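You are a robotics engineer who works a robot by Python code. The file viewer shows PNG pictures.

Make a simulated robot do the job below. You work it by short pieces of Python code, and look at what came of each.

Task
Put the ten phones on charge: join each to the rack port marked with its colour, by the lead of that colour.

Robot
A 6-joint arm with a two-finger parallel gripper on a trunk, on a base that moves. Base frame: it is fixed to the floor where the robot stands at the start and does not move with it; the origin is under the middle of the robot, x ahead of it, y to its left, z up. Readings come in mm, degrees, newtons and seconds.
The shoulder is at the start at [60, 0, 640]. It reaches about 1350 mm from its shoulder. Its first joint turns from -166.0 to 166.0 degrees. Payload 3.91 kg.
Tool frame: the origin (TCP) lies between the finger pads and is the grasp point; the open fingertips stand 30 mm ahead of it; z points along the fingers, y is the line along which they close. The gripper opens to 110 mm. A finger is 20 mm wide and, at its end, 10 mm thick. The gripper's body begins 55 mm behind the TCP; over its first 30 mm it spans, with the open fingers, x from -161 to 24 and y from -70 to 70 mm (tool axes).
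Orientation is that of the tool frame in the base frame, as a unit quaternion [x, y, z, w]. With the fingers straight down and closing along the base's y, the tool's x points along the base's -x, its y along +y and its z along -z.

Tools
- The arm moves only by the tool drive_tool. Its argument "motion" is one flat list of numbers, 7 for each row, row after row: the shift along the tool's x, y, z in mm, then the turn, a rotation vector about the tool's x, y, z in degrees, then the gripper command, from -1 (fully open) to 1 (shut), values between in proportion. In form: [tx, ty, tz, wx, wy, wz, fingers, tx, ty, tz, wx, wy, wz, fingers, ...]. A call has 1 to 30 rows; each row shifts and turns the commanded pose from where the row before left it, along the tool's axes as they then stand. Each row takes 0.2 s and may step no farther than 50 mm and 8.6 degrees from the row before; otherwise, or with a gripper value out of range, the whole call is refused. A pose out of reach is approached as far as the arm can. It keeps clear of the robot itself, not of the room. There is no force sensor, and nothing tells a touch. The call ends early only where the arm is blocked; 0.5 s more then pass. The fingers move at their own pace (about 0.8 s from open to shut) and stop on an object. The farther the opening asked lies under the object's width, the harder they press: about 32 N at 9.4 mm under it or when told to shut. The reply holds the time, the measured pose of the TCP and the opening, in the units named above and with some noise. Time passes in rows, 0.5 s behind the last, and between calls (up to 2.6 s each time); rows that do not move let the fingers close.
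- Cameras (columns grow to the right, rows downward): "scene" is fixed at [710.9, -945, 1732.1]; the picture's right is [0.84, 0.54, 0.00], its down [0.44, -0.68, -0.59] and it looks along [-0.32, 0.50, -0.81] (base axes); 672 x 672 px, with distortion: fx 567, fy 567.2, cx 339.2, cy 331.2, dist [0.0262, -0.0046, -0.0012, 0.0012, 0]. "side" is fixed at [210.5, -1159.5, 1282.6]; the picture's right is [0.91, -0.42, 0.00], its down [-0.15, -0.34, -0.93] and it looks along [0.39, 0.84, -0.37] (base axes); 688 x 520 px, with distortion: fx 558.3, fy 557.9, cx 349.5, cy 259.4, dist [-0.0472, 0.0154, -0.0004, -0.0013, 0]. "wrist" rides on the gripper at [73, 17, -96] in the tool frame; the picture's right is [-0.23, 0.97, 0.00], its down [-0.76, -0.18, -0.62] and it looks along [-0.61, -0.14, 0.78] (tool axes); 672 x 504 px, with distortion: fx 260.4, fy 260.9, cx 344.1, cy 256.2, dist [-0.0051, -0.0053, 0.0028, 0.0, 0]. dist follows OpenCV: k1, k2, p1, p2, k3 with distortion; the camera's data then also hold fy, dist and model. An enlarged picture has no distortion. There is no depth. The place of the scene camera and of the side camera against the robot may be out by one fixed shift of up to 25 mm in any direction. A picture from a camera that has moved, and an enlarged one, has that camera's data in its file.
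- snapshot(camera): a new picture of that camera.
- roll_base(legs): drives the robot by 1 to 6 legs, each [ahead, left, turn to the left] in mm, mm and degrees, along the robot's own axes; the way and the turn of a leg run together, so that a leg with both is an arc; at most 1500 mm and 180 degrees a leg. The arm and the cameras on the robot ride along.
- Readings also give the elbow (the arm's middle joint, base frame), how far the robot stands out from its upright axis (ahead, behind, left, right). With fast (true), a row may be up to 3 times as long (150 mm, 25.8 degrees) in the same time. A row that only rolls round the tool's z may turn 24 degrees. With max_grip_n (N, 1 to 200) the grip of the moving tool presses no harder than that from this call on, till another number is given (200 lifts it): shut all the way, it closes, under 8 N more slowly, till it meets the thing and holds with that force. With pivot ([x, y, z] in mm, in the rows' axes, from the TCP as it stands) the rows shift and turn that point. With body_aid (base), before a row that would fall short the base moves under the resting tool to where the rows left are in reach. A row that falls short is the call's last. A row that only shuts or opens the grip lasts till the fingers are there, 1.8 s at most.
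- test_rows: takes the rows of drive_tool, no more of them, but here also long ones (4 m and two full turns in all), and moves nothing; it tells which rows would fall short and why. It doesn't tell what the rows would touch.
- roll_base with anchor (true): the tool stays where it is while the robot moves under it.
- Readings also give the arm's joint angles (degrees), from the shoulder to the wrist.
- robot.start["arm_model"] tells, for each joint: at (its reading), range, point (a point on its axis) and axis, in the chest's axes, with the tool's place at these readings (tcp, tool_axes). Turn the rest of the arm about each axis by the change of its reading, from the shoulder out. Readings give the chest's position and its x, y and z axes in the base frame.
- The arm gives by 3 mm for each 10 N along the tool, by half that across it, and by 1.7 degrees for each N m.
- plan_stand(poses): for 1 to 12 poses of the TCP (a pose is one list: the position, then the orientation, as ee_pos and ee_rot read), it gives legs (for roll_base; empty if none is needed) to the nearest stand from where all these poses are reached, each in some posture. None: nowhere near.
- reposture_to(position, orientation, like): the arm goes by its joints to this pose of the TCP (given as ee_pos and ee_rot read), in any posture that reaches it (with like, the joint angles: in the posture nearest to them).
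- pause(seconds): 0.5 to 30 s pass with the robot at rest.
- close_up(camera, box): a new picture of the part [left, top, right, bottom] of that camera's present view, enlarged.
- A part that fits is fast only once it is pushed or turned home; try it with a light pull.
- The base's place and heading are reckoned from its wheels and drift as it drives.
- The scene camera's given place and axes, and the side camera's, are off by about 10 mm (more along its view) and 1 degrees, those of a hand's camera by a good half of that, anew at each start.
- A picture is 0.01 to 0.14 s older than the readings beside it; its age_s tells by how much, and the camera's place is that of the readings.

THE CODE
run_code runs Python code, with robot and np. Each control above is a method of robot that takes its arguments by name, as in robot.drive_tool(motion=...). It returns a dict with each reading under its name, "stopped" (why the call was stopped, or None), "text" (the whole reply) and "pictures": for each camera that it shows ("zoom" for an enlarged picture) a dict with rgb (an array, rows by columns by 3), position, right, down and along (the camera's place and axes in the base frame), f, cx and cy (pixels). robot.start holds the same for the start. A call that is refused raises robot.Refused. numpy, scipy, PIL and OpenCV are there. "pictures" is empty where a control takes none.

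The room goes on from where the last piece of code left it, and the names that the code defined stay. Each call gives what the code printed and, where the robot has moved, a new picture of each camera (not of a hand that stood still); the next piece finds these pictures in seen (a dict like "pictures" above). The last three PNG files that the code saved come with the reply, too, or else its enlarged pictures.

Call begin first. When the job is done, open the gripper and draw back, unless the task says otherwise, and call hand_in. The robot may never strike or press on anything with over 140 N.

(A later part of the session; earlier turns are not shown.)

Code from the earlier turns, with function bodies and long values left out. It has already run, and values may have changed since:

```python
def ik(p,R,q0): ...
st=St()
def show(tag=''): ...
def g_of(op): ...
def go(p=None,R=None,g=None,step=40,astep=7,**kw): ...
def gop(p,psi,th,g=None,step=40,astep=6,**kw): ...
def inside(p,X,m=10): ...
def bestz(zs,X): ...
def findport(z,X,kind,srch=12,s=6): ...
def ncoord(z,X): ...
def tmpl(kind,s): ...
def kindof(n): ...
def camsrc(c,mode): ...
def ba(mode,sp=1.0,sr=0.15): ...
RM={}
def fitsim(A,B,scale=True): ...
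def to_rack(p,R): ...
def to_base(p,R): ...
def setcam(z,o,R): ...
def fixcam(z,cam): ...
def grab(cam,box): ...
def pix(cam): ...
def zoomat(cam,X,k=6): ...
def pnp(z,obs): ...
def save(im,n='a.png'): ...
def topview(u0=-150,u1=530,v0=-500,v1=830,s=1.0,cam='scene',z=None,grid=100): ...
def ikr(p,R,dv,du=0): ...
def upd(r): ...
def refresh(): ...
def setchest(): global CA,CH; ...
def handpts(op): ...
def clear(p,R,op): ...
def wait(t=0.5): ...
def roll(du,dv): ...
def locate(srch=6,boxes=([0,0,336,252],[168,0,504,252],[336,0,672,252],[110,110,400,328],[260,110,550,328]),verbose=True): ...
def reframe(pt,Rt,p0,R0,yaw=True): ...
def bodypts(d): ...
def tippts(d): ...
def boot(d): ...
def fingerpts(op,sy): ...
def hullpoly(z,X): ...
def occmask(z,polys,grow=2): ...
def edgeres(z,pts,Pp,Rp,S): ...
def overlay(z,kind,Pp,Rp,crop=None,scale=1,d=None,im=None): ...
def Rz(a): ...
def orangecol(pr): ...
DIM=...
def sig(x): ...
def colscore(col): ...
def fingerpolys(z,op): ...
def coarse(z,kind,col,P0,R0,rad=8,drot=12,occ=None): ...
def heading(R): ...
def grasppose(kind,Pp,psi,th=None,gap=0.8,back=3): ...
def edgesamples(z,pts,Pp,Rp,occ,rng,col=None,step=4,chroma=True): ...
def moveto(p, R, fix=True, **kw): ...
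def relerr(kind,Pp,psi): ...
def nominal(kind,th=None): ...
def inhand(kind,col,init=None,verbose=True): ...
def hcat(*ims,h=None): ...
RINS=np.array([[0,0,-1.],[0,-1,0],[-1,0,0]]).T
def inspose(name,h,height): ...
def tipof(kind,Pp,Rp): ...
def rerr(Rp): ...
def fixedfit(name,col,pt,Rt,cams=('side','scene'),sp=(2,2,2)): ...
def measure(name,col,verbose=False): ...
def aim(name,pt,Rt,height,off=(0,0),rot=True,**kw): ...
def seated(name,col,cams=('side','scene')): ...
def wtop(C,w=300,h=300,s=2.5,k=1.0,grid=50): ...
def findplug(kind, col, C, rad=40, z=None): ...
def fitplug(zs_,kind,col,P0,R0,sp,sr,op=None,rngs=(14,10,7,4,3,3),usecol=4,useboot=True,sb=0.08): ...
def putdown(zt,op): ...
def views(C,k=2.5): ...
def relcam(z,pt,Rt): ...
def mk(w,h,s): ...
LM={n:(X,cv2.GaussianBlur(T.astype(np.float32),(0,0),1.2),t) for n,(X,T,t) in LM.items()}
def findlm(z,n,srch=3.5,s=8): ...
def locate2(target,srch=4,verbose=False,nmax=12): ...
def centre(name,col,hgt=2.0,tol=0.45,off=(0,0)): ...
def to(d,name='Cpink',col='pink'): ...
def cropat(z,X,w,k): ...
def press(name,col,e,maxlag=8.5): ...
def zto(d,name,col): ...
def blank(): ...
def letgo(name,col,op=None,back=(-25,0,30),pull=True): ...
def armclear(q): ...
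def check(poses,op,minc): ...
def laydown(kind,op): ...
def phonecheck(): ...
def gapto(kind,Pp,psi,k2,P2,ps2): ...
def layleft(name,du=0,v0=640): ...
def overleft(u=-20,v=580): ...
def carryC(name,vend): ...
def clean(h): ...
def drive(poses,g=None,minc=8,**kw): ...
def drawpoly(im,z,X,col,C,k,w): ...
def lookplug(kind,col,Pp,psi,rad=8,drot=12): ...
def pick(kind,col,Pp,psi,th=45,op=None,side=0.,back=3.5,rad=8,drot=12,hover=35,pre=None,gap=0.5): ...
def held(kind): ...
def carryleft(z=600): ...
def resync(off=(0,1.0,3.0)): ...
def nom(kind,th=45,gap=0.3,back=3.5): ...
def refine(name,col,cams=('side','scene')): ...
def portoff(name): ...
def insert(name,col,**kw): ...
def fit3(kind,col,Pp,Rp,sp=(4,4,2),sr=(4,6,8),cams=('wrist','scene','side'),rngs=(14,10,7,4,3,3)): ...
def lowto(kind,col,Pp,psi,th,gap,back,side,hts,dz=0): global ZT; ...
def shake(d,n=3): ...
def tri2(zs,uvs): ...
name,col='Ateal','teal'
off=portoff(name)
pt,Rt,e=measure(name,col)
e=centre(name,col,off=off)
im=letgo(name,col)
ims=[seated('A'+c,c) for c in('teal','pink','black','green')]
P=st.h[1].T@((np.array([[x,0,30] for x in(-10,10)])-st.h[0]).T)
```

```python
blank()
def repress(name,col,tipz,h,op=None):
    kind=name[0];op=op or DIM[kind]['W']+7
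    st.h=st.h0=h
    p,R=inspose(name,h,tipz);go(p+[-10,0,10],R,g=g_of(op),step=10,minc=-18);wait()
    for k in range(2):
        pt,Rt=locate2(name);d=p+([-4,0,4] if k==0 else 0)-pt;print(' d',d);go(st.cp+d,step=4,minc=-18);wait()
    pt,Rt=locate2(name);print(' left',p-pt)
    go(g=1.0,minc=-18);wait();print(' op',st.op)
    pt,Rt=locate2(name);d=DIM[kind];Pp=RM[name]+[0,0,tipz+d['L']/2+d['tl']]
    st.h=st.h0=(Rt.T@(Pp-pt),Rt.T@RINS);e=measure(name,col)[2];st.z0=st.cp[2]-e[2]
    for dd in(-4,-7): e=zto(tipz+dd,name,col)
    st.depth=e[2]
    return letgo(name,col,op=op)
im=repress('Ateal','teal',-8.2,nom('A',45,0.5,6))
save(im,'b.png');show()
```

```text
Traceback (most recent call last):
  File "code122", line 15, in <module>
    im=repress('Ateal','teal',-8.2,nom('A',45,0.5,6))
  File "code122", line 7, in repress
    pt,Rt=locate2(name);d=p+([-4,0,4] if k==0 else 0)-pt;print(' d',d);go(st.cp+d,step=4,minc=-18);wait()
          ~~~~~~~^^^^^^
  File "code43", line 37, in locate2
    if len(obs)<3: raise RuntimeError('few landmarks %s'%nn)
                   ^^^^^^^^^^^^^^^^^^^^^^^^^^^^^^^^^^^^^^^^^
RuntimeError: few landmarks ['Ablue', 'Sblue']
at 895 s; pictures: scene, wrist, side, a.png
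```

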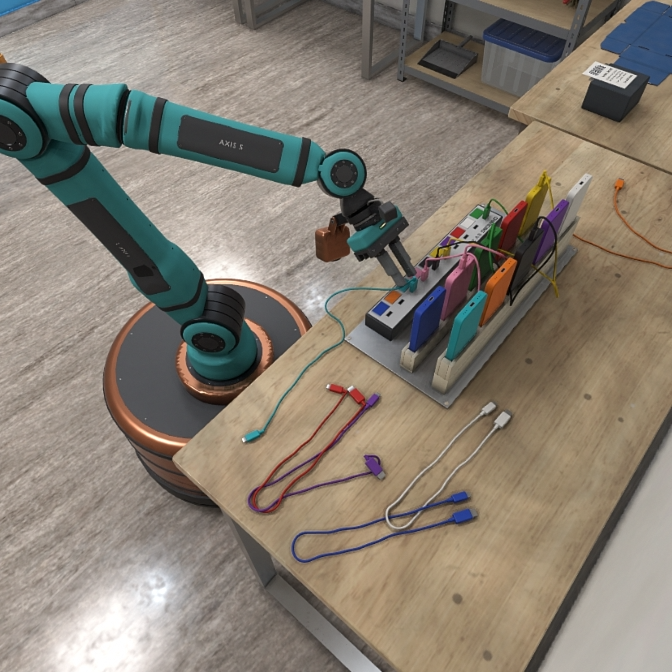

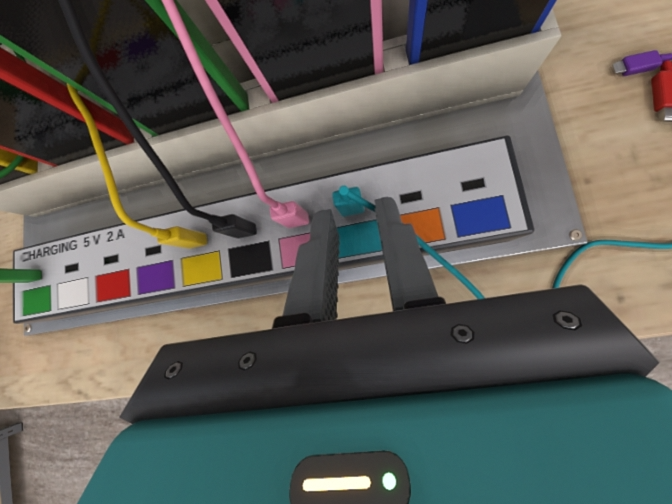

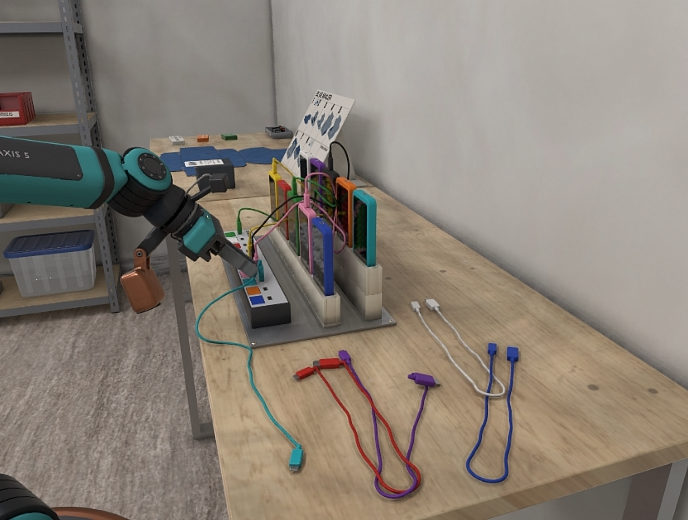

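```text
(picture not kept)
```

```python
blank()
print(list(LM.keys()))
save(hcat(zoomat('wrist',RM[name]+[0,0,15],3)['rgb'],views(RM[name]+[0,0,15],6)),'b.png');show()
```

```text
['Ablue', 'Sblue', 'Aorange', 'Sorange', 'Ateal', 'Steal', 'Apink', 'Spink', 'Ablack', 'Sblack', 'Ayellow', 'Syellow', 'Apurple', 'Spurple', 'Ared', 'Sred', 'Awhite', 'Swhite', 'Agreen', 'Sgreen', 'Cblue', 'Dblue-1', 'Dblue1', 'Cpink', 'Dpink-1', 'Dpink1', 'Cgreen', 'Dgreen-1', 'Dgreen1', 'Cred', 'Dred-1', 'Dred1', 'Cyellow', 'Dyellow-1', 'Dyellow1', 'Cteal', 'Dteal-1', 'Dteal1', 'Corange', 'Dorange-1', 'Dorange1', 'Cblack', 'Cpurple', 'Dpurple-1', 'Dpurple1', 'Cwhite', 'Dwhite-1', 'Dwhite1']
 p [-33.55  70.34  43.56] ang [-179.95  -45.31    0.24] op 23.0 q [ -31.2  -26.7    0.   133.   -40.    42.4 -120.1] err [ 0.52 -5.66 -1.6 ] stopped None
at 895 s; pictures: a.png, b.png
```

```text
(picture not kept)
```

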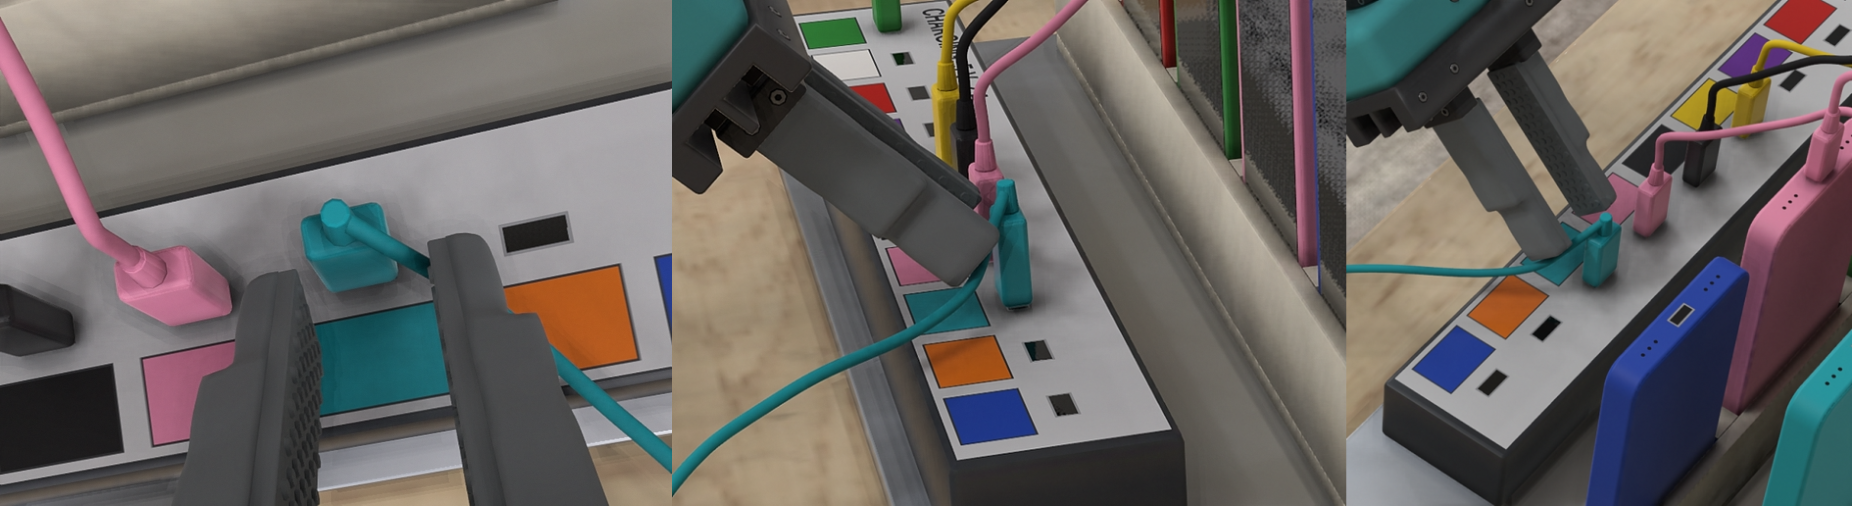

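```python
blank()
go(st.cp+[-30,0,40],step=12,minc=-5);wait();resync()
pt,Rt=locate2('Ateal',srch=8,verbose=True)
gop([-70,40,200],180,-30)
gop([-50,-200,200],45,0,astep=7)
gop([-30,-310,110],-100,20,astep=7);wait()
Pp,ps=findplug('C','teal',[-35,-345],30)
Pp,ps,im0=lookplug('C','teal',Pp,ps)
im=pick('C','teal',Pp,ps,th=45,back=4.5)
save(np.hstack([im0,im]),'b.png');show()
```

```text
marks ['Aorange', 'Ablue', 'Sblue', 'Sblack', 'Syellow', 'Apurple', 'Spurple', 'Ared', 'Sred', 'Awhite', 'Swhite', 'Sgreen'] e [0.28 0.43 0.73 0.1  0.94 1.54 0.59 1.36 0.94 2.02 0.56 0.46] dp [-1.79  1.27  2.35] dr [ 0.    0.17 -0.09]
find C teal [ -35.5 -336.   -38.2] 248 0.72
look C teal [ -35.77 -336.62  -38.39] psi -112.2 score 0.64 163 0.21 bias -0.05
look C teal [ -38.83 -337.79  -38.26] psi -112.2 score 0.61 101 0.24 bias 0.07
look C teal [ -37.74 -338.54  -38.25] psi -111.9 score 0.57 91 0.23 bias -0.02
look C teal [ -37.74 -340.21  -38.18] psi -111.8 score 0.00 81 0.19 bias 0.05
  to go [ 1.9  -0.91 -1.19] give 1.0
  opening 11.4
  in hand [ 0.21 -0.07 -0.3 ] [0.22 0.78 0.6 ]
 p [ -31.   -320.06   -3.08] ang [-112.21   45.15   -0.1 ] op 11.4 q [ 14.6  -9.8   0.  125.8 -44.2  80.9 117.9] err [-2.   -1.22 -2.48] stopped None
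at 917 s; pictures: scene, wrist, side, a.png, b.png
```

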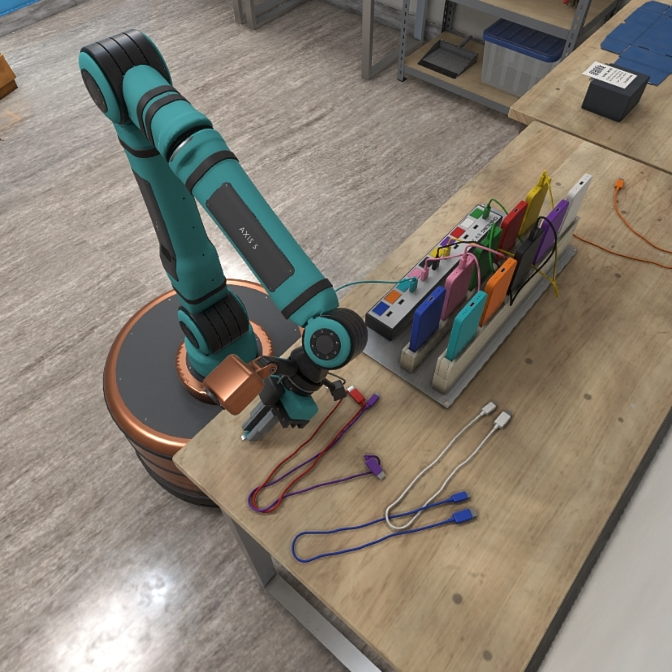

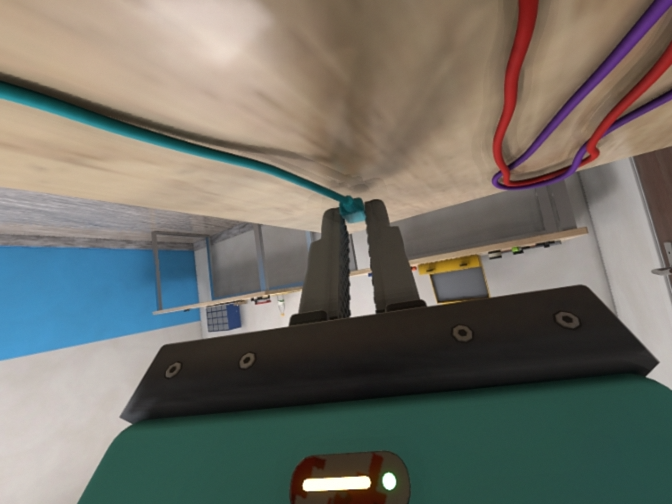

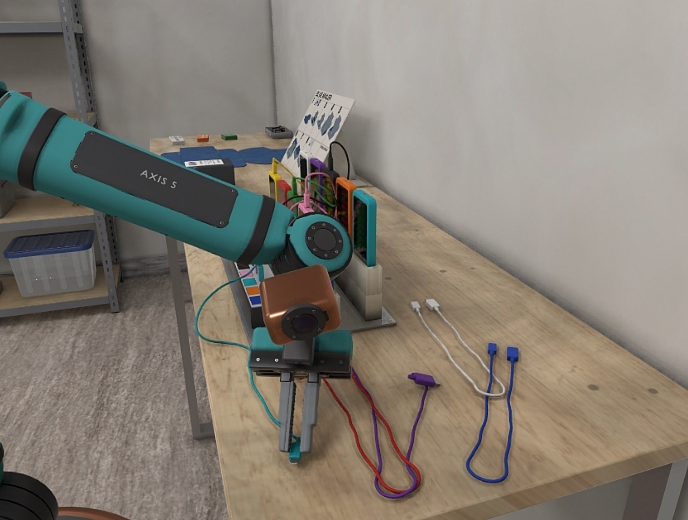

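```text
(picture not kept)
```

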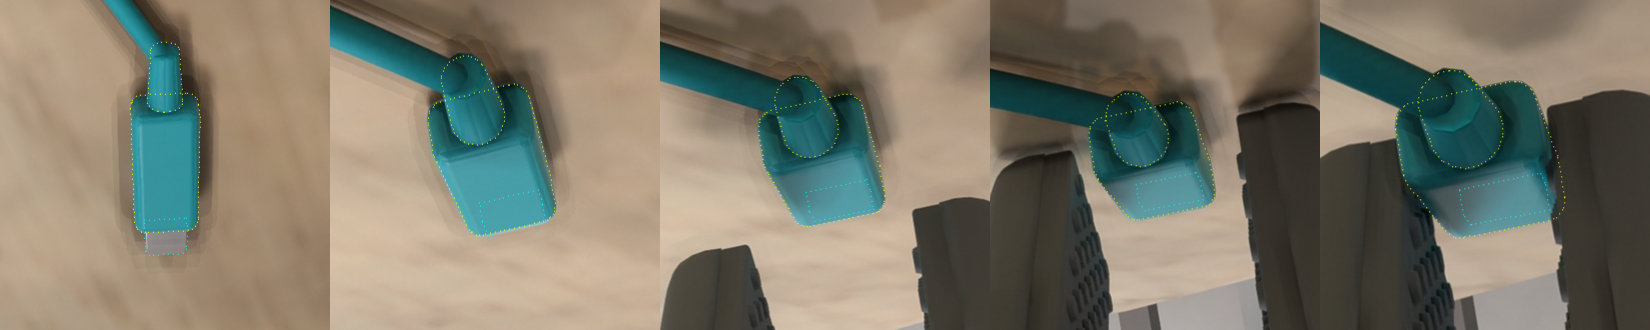

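```python
blank()
resync()
gop([-45,-290,80],-105,45,step=15)
gop([-45,-170,290],-50,45,step=20)
gop([-35,-60,380],45,30,step=20);held('C')
gop([-30,0,410],120,0,step=20,astep=5)
gop([-10,20,430],180,-45,step=20,astep=5);wait(1);held('C')
save(views(np.array([40,30,200.]),1.8),'b.png');show()
```

```text
Traceback (most recent call last):
  File "code125", line 6, in <module>
    gop([-30,0,410],120,0,step=20,astep=5)
    ~~~^^^^^^^^^^^^^^^^^^^^^^^^^^^^^^^^^^^
  File "code6", line 11, in gop
    r=drive(poses,g,**kw);st.psi=psi;return r
  File "code81", line 5, in drive
    check(poses,op,minc)
    ~~~~~^^^^^^^^^^^^^^^
  File "code51", line 16, in check
    if not ok or np.abs(q2-q).max()>45: raise RuntimeError('ik row %d %s %s'%(k,p,q2))
                                        ^^^^^^^^^^^^^^^^^^^^^^^^^^^^^^^^^^^^^^^^^^^^^^
RuntimeError: ik row 14 [-30.59  -7.06 406.47] [ -6.85 -10.63   0.    75.95   3.99 115.11 -96.49]
at 927 s; pictures: scene, wrist, side, a.png
```

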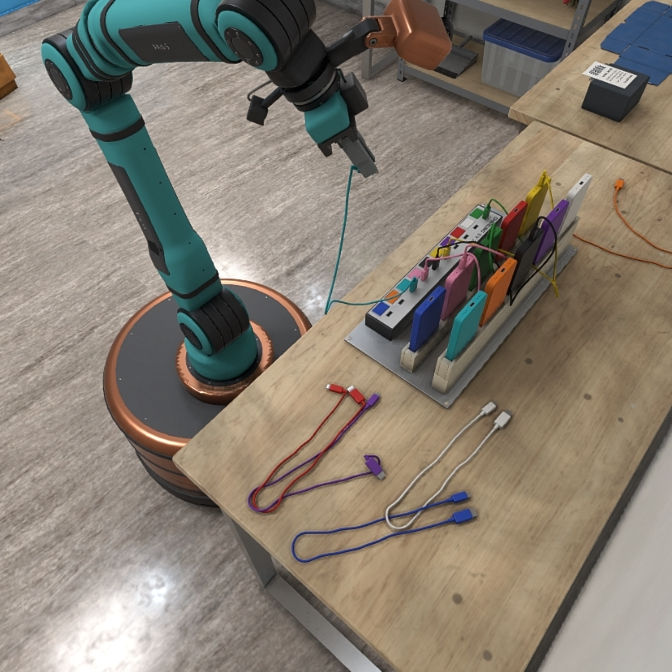

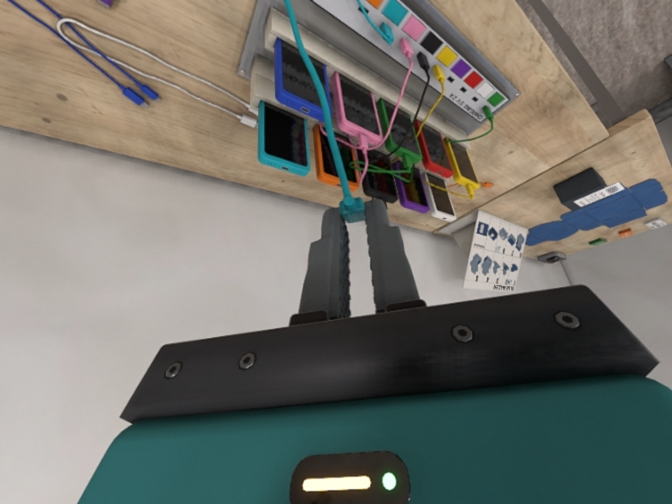

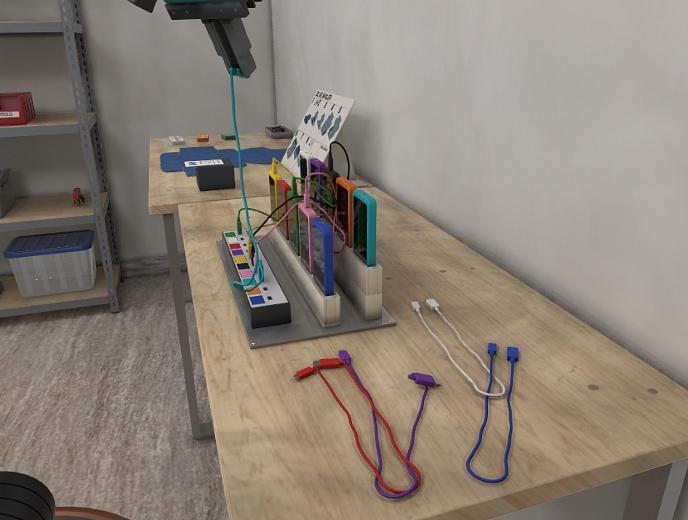

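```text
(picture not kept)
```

```python
blank()
gop([-25,0,320],100,10,step=20,astep=5)
gop([-25,20,310],140,-15,step=20,astep=5)
gop([-20,30,340],180,-45,step=20,astep=5)
gop([0,30,450],180,-45,step=15)
gop([120,10,440],180,-45,step=15);wait(1);held('C')
save(views(np.array([60,30,180.]),2),'b.png');show()
```

```text
p [120.37  11.11 436.17] ang [-180.    -45.18    0.05] op 11.1 q [ -11.6  -11.4    0.    79.9  -13.5   68.2 -162.3] err [ 0.37  1.11 -3.83] stopped None
at 941 s; pictures: scene, wrist, side, a.png, b.png
```

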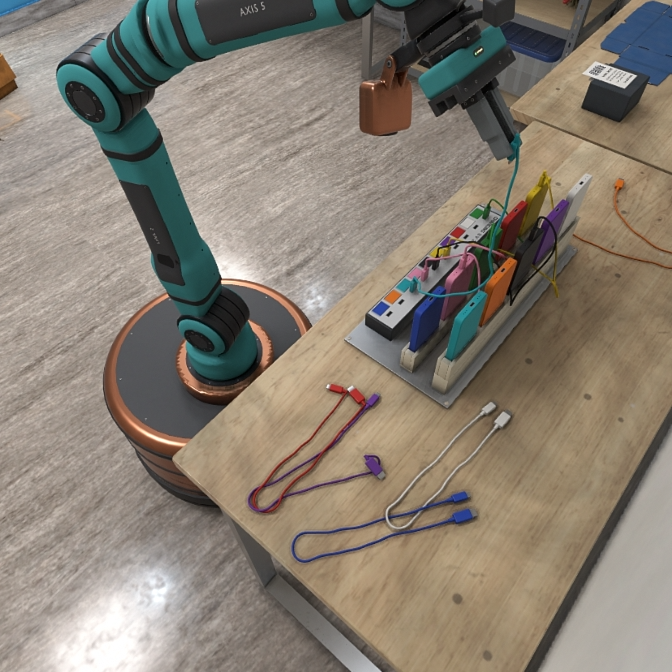

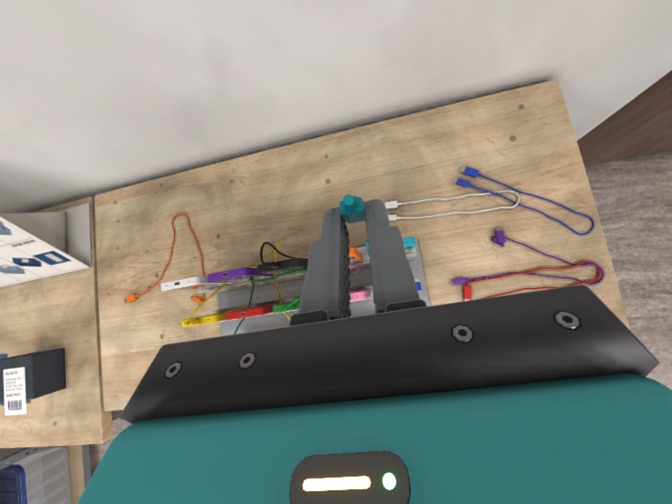

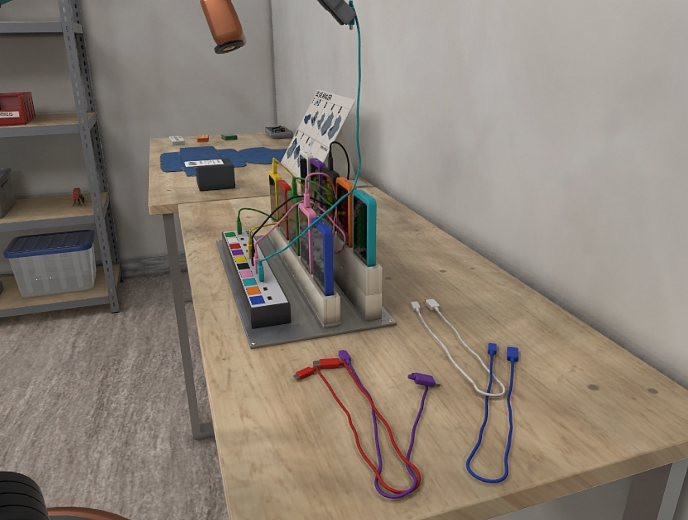

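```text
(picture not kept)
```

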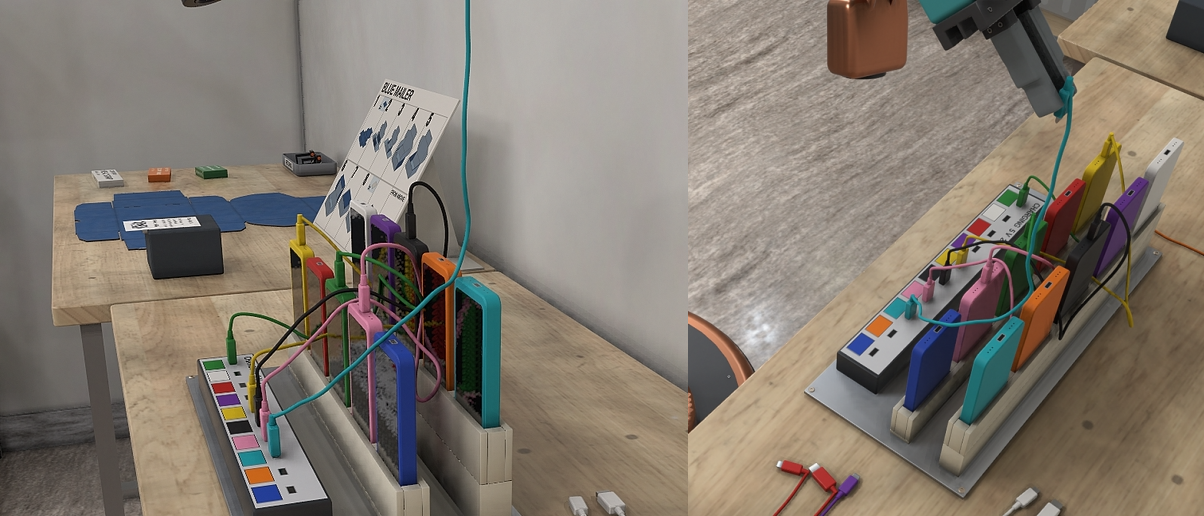

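```python
blank()
gop([130,45,455],180,-45,step=10)
gop([140,45,420],180,-45,step=10);wait(1);held('C')
save(views(np.array([80,30,120.]),3.5),'b.png');show()
```

```text
p [140.76  45.12 416.61] ang [-179.93  -45.12    0.2 ] op 11.1 q [ -15.    -9.4    0.    80.4  -16.2   66.5 -158.2] err [ 0.76  0.12 -3.39] stopped None
at 945 s; pictures: scene, wrist, side, a.png, b.png
```

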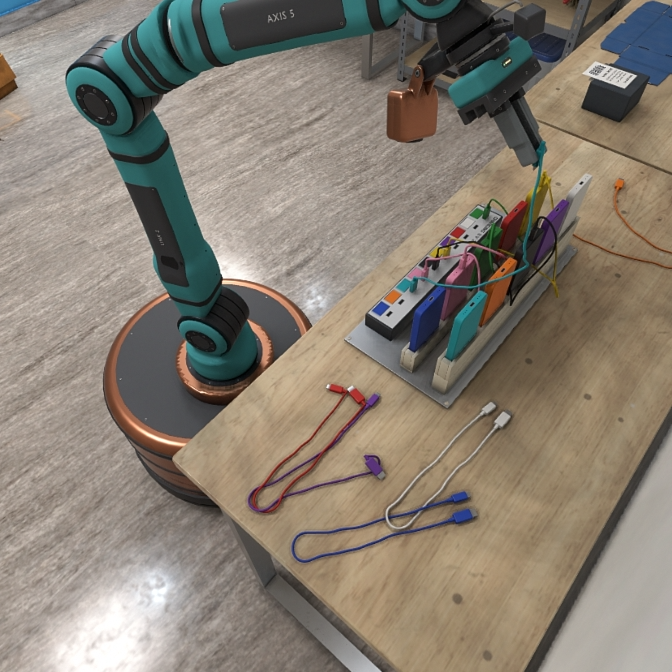

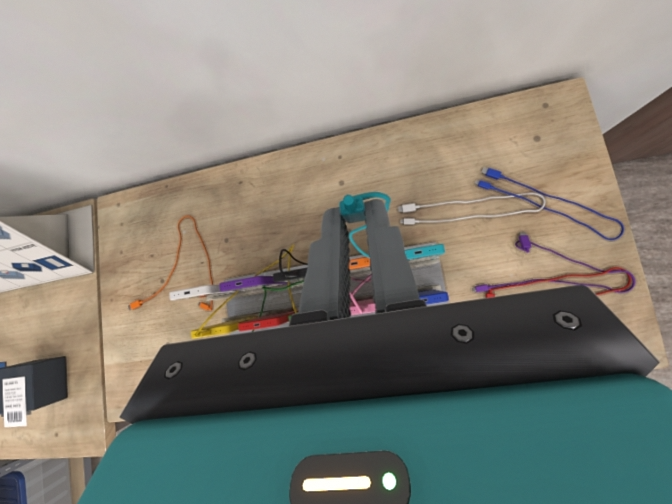

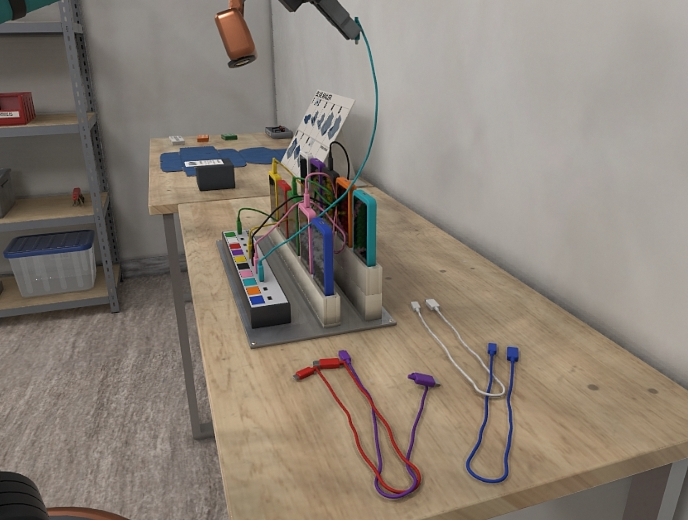

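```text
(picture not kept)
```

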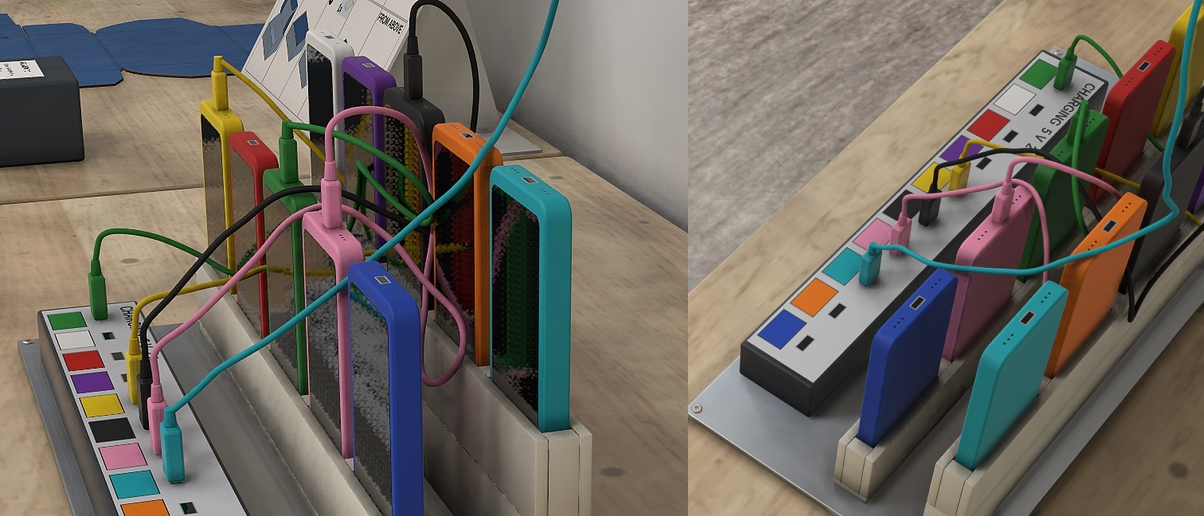

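```python
blank()
gop([175,32,380],180,-45,step=10);wait()
a=views(np.array([130,30,120.]),3.5)
gop([200,28,300],180,-45,step=10);wait();held('C')
save(np.vstack([a,views(np.array([150,30,120.]),3.5)]),'b.png');show()
```

```text
p [199.5   28.36 298.46] ang [-179.9   -45.21    0.13] op 11.1 q [ -10.8   -8.1    0.    92.2  -15.    52.8 -158.7] err [-0.5   0.36 -1.54] stopped None
at 950 s; pictures: scene, wrist, side, a.png, b.png
```

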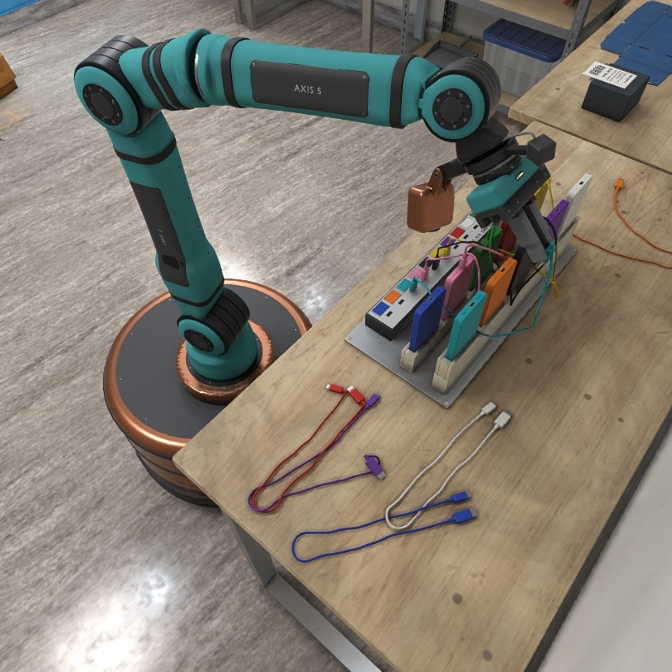

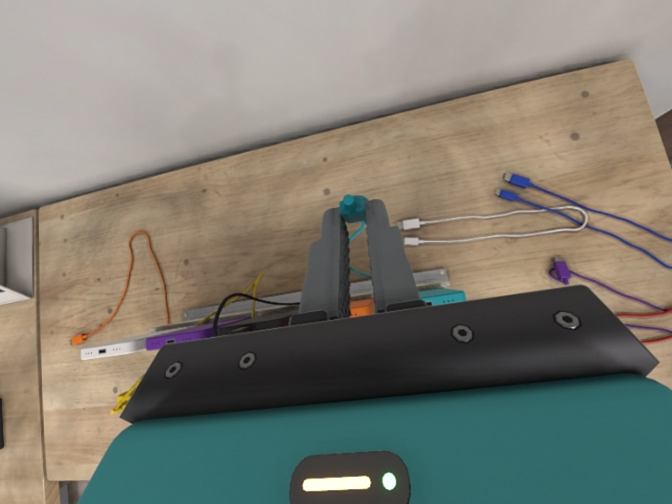

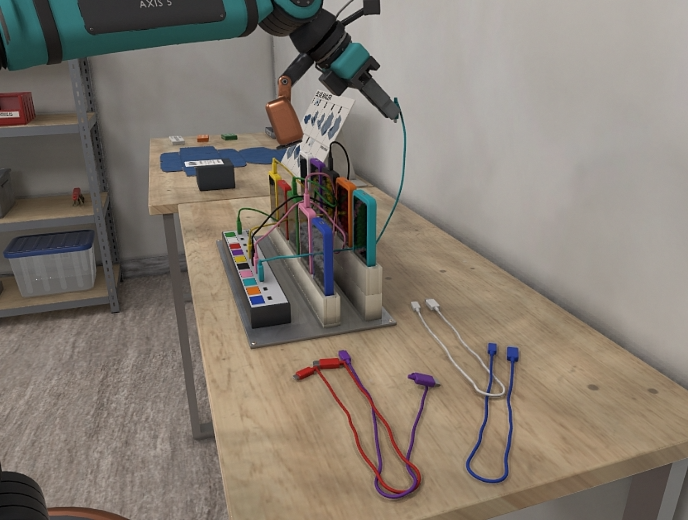

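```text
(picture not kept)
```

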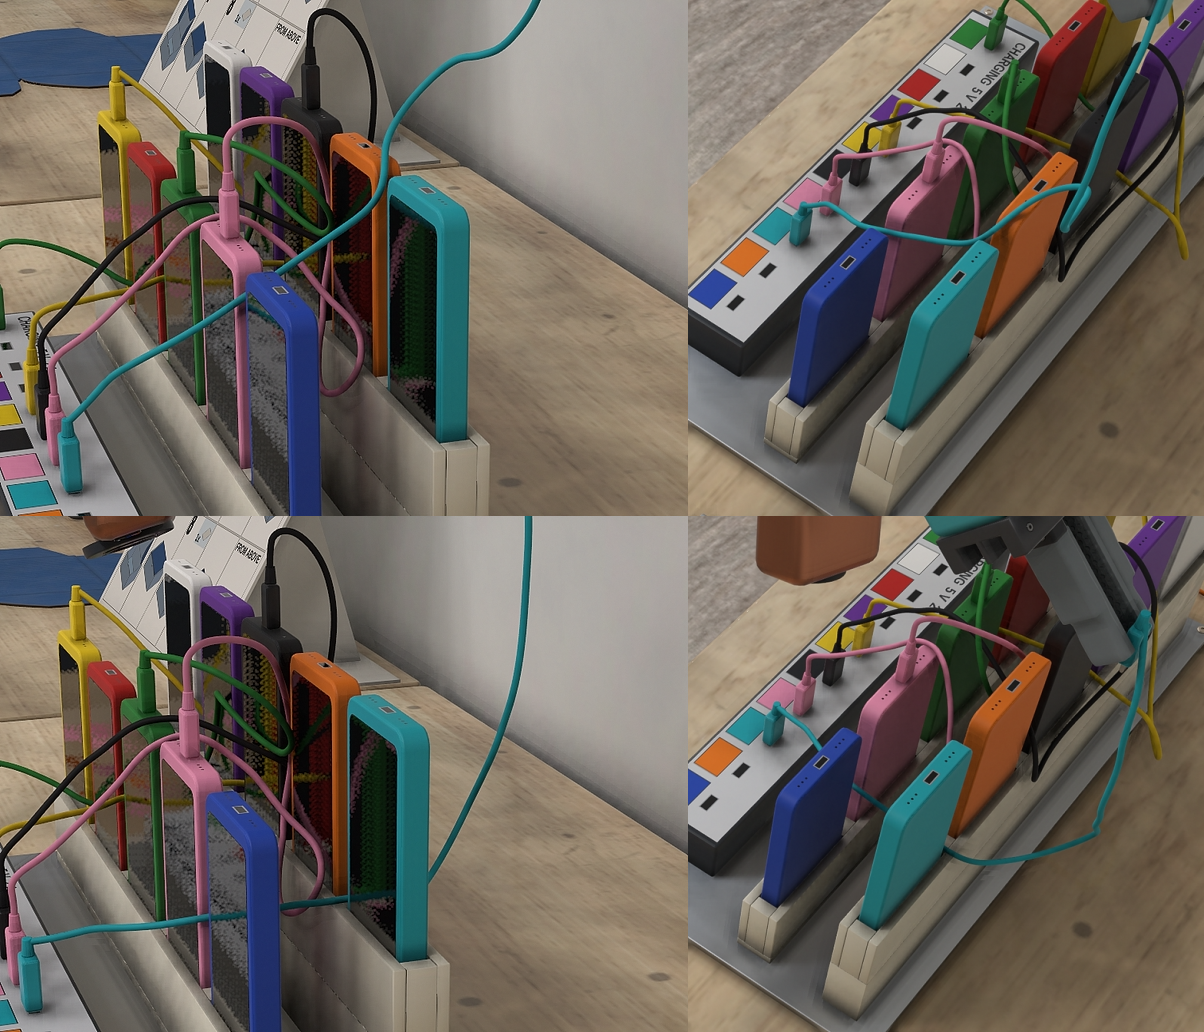

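```python
blank()
p,R=inspose('Cteal',st.h,25)
print(ik(*to_base(p,R),st.q),[j['range'] for j in robot.start['arm_model']['joints']] if 'joints' in robot.start['arm_model'] else robot.start['arm_model'].keys())
go(p+[12,0,20],R,step=10);go(p,R,step=6);wait();held('C')
pt,Rt,im=refine('Cteal','teal')
save(np.vstack([im[:,:1204],views(RM['Cteal']+[0,0,0.],4)]),'b.png');show()
```

```text
(array([  -7.33,  -16.02,    0.  ,  106.54,  -12.81,   46.69, -161.29]), True) dict_keys(['at', 'range', 'point', 'axis', 'slides', 'tcp', 'tool_axes'])
  refine x [-1.34  0.    0.2   0.06 -0.46 -0.1  -0.04 -0.07  0.06] [27, 51, 53] 0.41
 p [131.01 -13.19 222.04] ang [-179.9   -44.24    0.31] op 11.1 q [  -8.   -16.1    0.   106.8  -13.7   46.8 -160.5] err [-0.17 -0.23 -2.67] stopped None
at 954 s; pictures: scene, wrist, side, a.png, b.png
```

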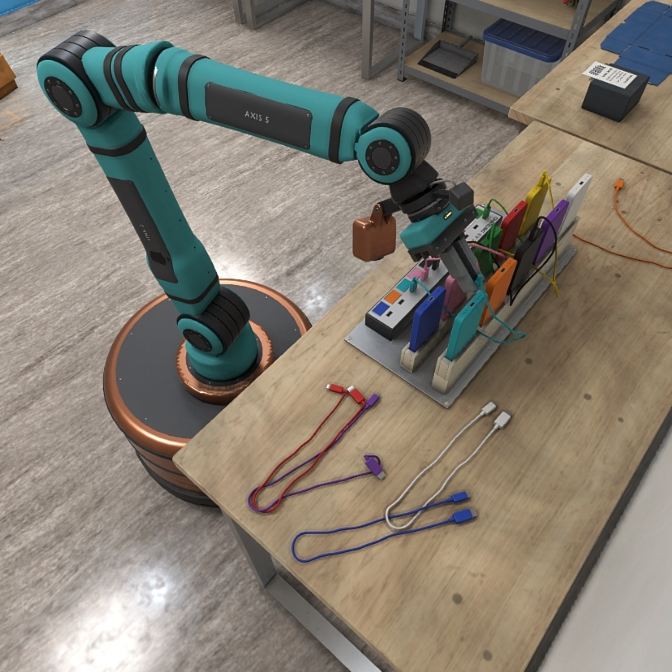

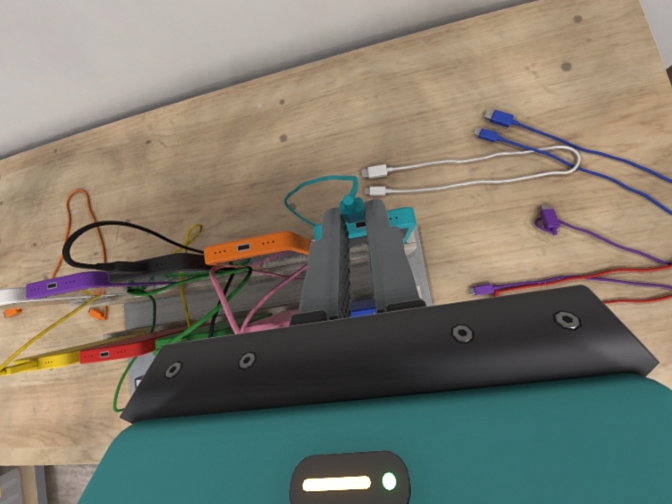

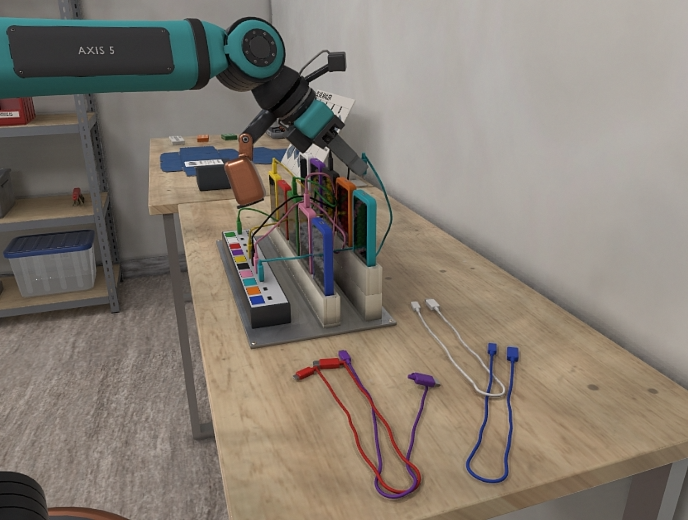

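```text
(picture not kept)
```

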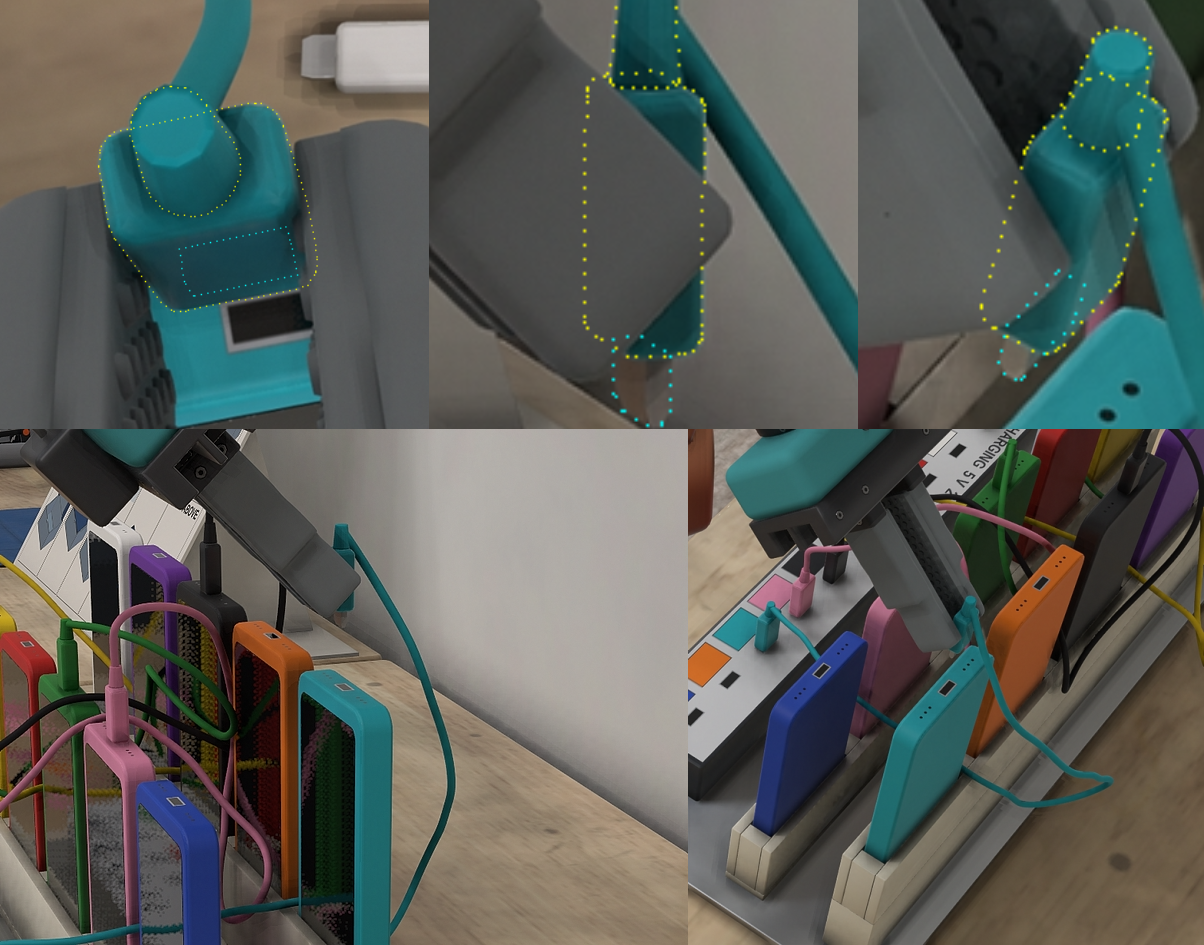

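```python
blank()
def corners(): print('finger corners in plug frame',(st.h[1].T@((np.array([[x,0,30] for x in(-10,10)])-st.h[0]).T)).T.round(1).tolist())
corners()
im=insert('Cteal','teal')
save(im,'b.png');show()
```

```text
finger corners in plug frame [[10.5, -0.0, 11.0], [-3.6, -0.1, -3.2]]
  port offset [[0.03, 0.03], [0.09, -0.15], [0.09, -0.13]]
  wrist: tip [-1.41  0.93 24.73] rot [-0.23  0.44 -0.02]
  wrist: tip [-0.3  -0.46  8.12] rot [ 0.06  0.18 -0.03]
  wrist: tip [0.47 0.08 3.24] rot [ 0.05  0.19 -0.03]
  marks ['Dorange-1', 'Corange', 'Dorange1', 'Cred'] e [0.07 0.64 0.61 0.07] dp [-0.49  1.67  1.58] dr [-0.01 -0.01 -0.02]
  wrist: tip [0.31 0.74 1.45] rot [0.11 0.16 0.02]
  wrist: tip [ 0.57 -0.38  2.65] rot [ 0.03  0.18 -0.05]
  wrist: tip [-0.49 -0.56  2.29] rot [ 0.06  0.12 -0.04]
  wrist: tip [ 0.26 -0.07  1.7 ] rot [ 0.09  0.15 -0.01]
cmd -5.0  wrist: tip [-0.35  0.13 -2.07] rot [ 0.08 -0.37  0.  ]
cmd -9.5  wrist: tip [-0.67 -0.04 -6.26] rot [ 0.09 -0.43  0.02]
cmd -11.5  wrist: tip [-0.39 -0.19 -6.63] rot [ 0.11 -0.66  0.07]
cmd -13.5  wrist: tip [-0.68 -0.11 -6.78] rot [ 0.12 -0.99  0.08]
cmd -5.1  wrist: tip [ 0.25  0.34 -5.7 ] rot [ 0.1   0.26 -0.  ]
   plug rose 1.1, phone about 1.6
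seated? Cteal tip [ 0.01  0.47 -6.77] rot [ 1.02 -0.73 -0.68] 178 0.27
 p [ 95.76 -14.55 226.9 ] ang [-179.93  -44.6     0.06] op 19.1 q [  -9.   -19.6    0.   109.   -14.2   47.8 -159.5] err [ 0.31 -0.45 -3.26] stopped None
at 974 s; pictures: scene, wrist, side, a.png, b.png
```

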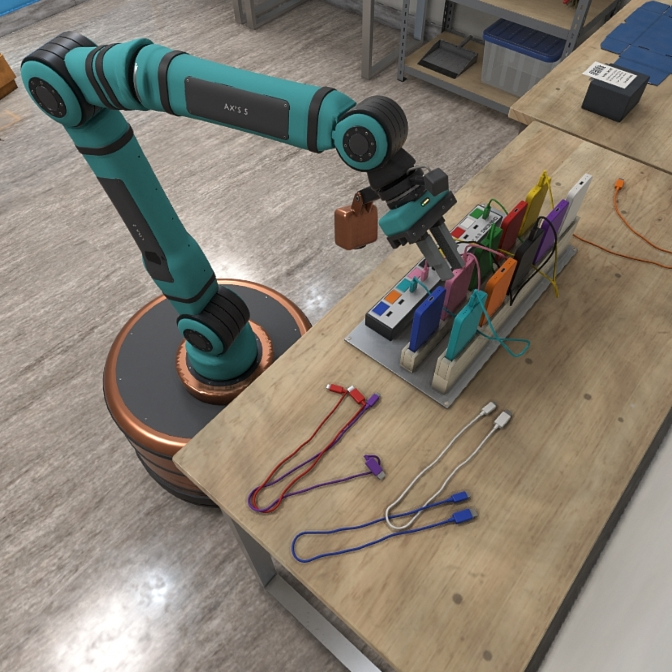

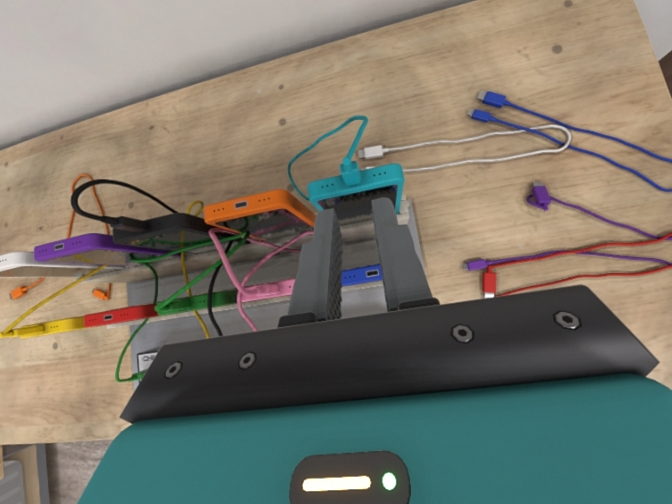

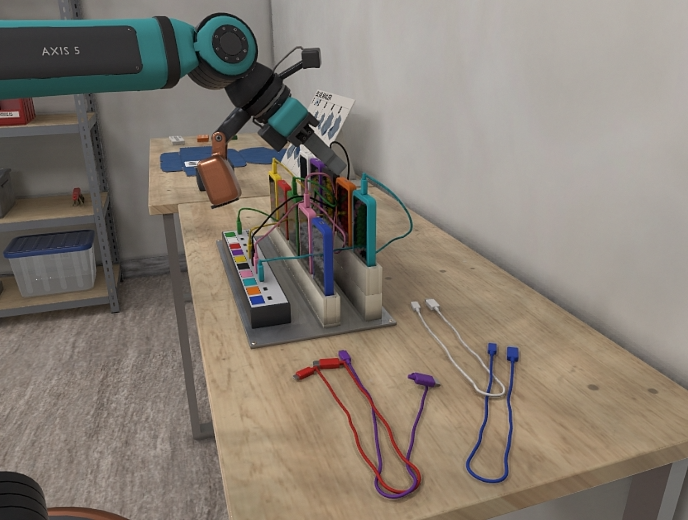

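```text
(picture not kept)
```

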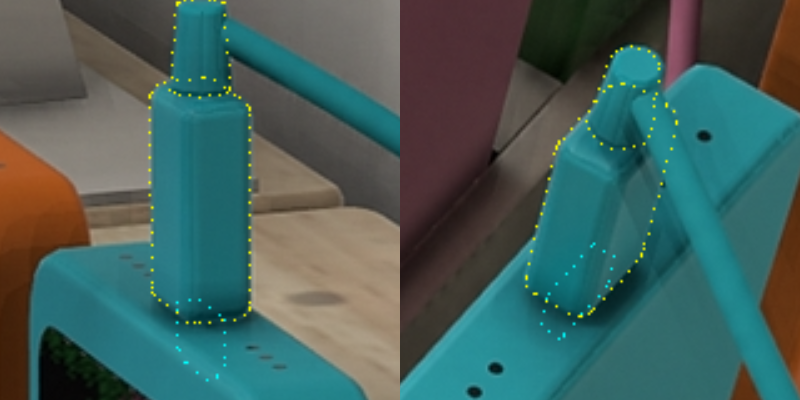

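```python
blank()
gop([-30,10,235],180,-45,step=25)
gop([-50,76,80],180,-45,step=25);wait();resync()
im0=seated('Ateal','teal')
pt,Rt=locate2('Ateal',srch=8,verbose=True)
im=repress('Ateal','teal',-8.2,nom('A',45,0.5,6.5))
save(np.vstack([im0,im]),'b.png');show()
```

```text
seated? Ateal tip [-0.04  0.46 -8.24] rot [ 0.98 -0.56  0.2 ] 175 0.24
  marks ['Aorange', 'Ablue', 'Sblue', 'Sblack', 'Syellow', 'Apurple', 'Spurple', 'Ared', 'Sred', 'Awhite', 'Swhite', 'Sgreen'] e [0.31 0.41 0.6  0.22 0.91 1.33 0.44 1.21 1.   1.81 0.38 0.64] dp [-1.29  1.57  0.73] dr [ 0.02  0.16 -0.  ]
 d [ 7.23 -1.17 -4.18]
 d [ 4.26 -0.07 -3.84]
 left [-0.34 -0.04  0.37]
 op 14.8
  wrist: tip [-0.   0.  -8.2] rot [-0.  0. -0.]
cmd -12.2  wrist: tip [ 0.02  0.   -8.27] rot [ 0.11 -0.44  0.03]
cmd -15.2  wrist: tip [ 0.03  0.06 -9.22] rot [-0.12 -0.87  0.13]
cmd -7.5  wrist: tip [-0.04  0.16 -7.64] rot [-0.22  0.65  0.05]
Traceback (most recent call last):
  File "code131", line 6, in <module>
    im=repress('Ateal','teal',-8.2,nom('A',45,0.5,6.5))
  File "code122", line 14, in repress
    return letgo(name,col,op=op)
  File "code49", line 6, in letgo
    if kind=='A' and e[2]-st.depth>1.0: raise RuntimeError('came out')
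                                        ^^^^^^^^^^^^^^^^^^^^^^^^^^^^^^
RuntimeError: came out
at 989 s; pictures: scene, wrist, side, a.png
```

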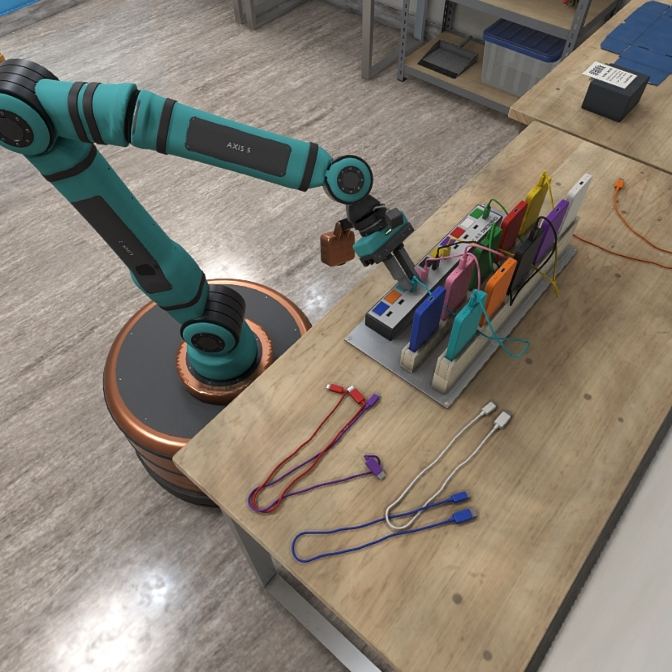

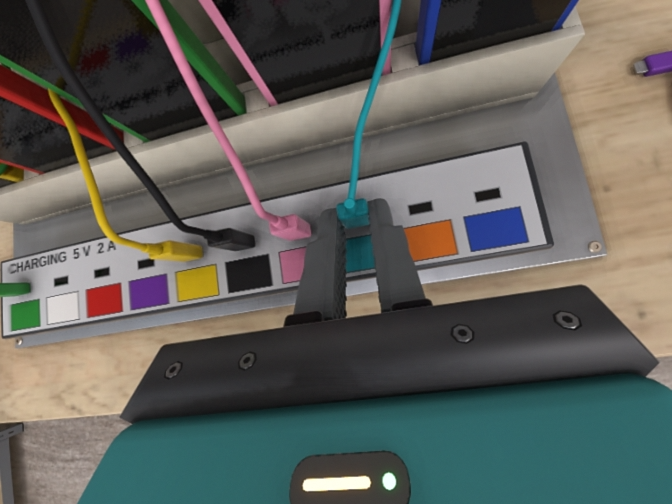

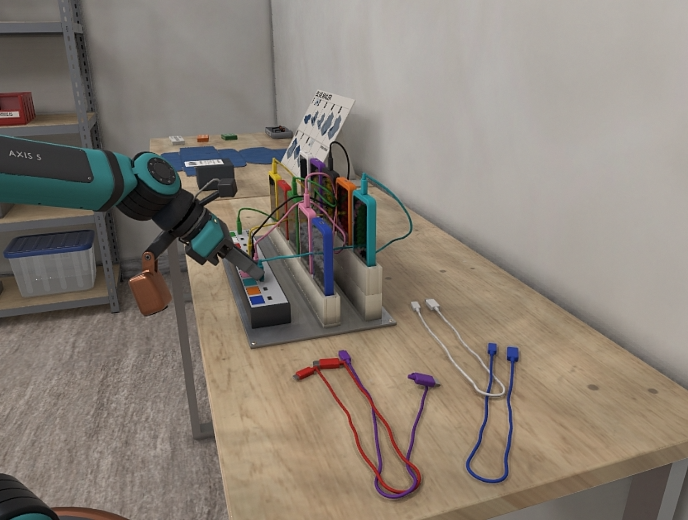

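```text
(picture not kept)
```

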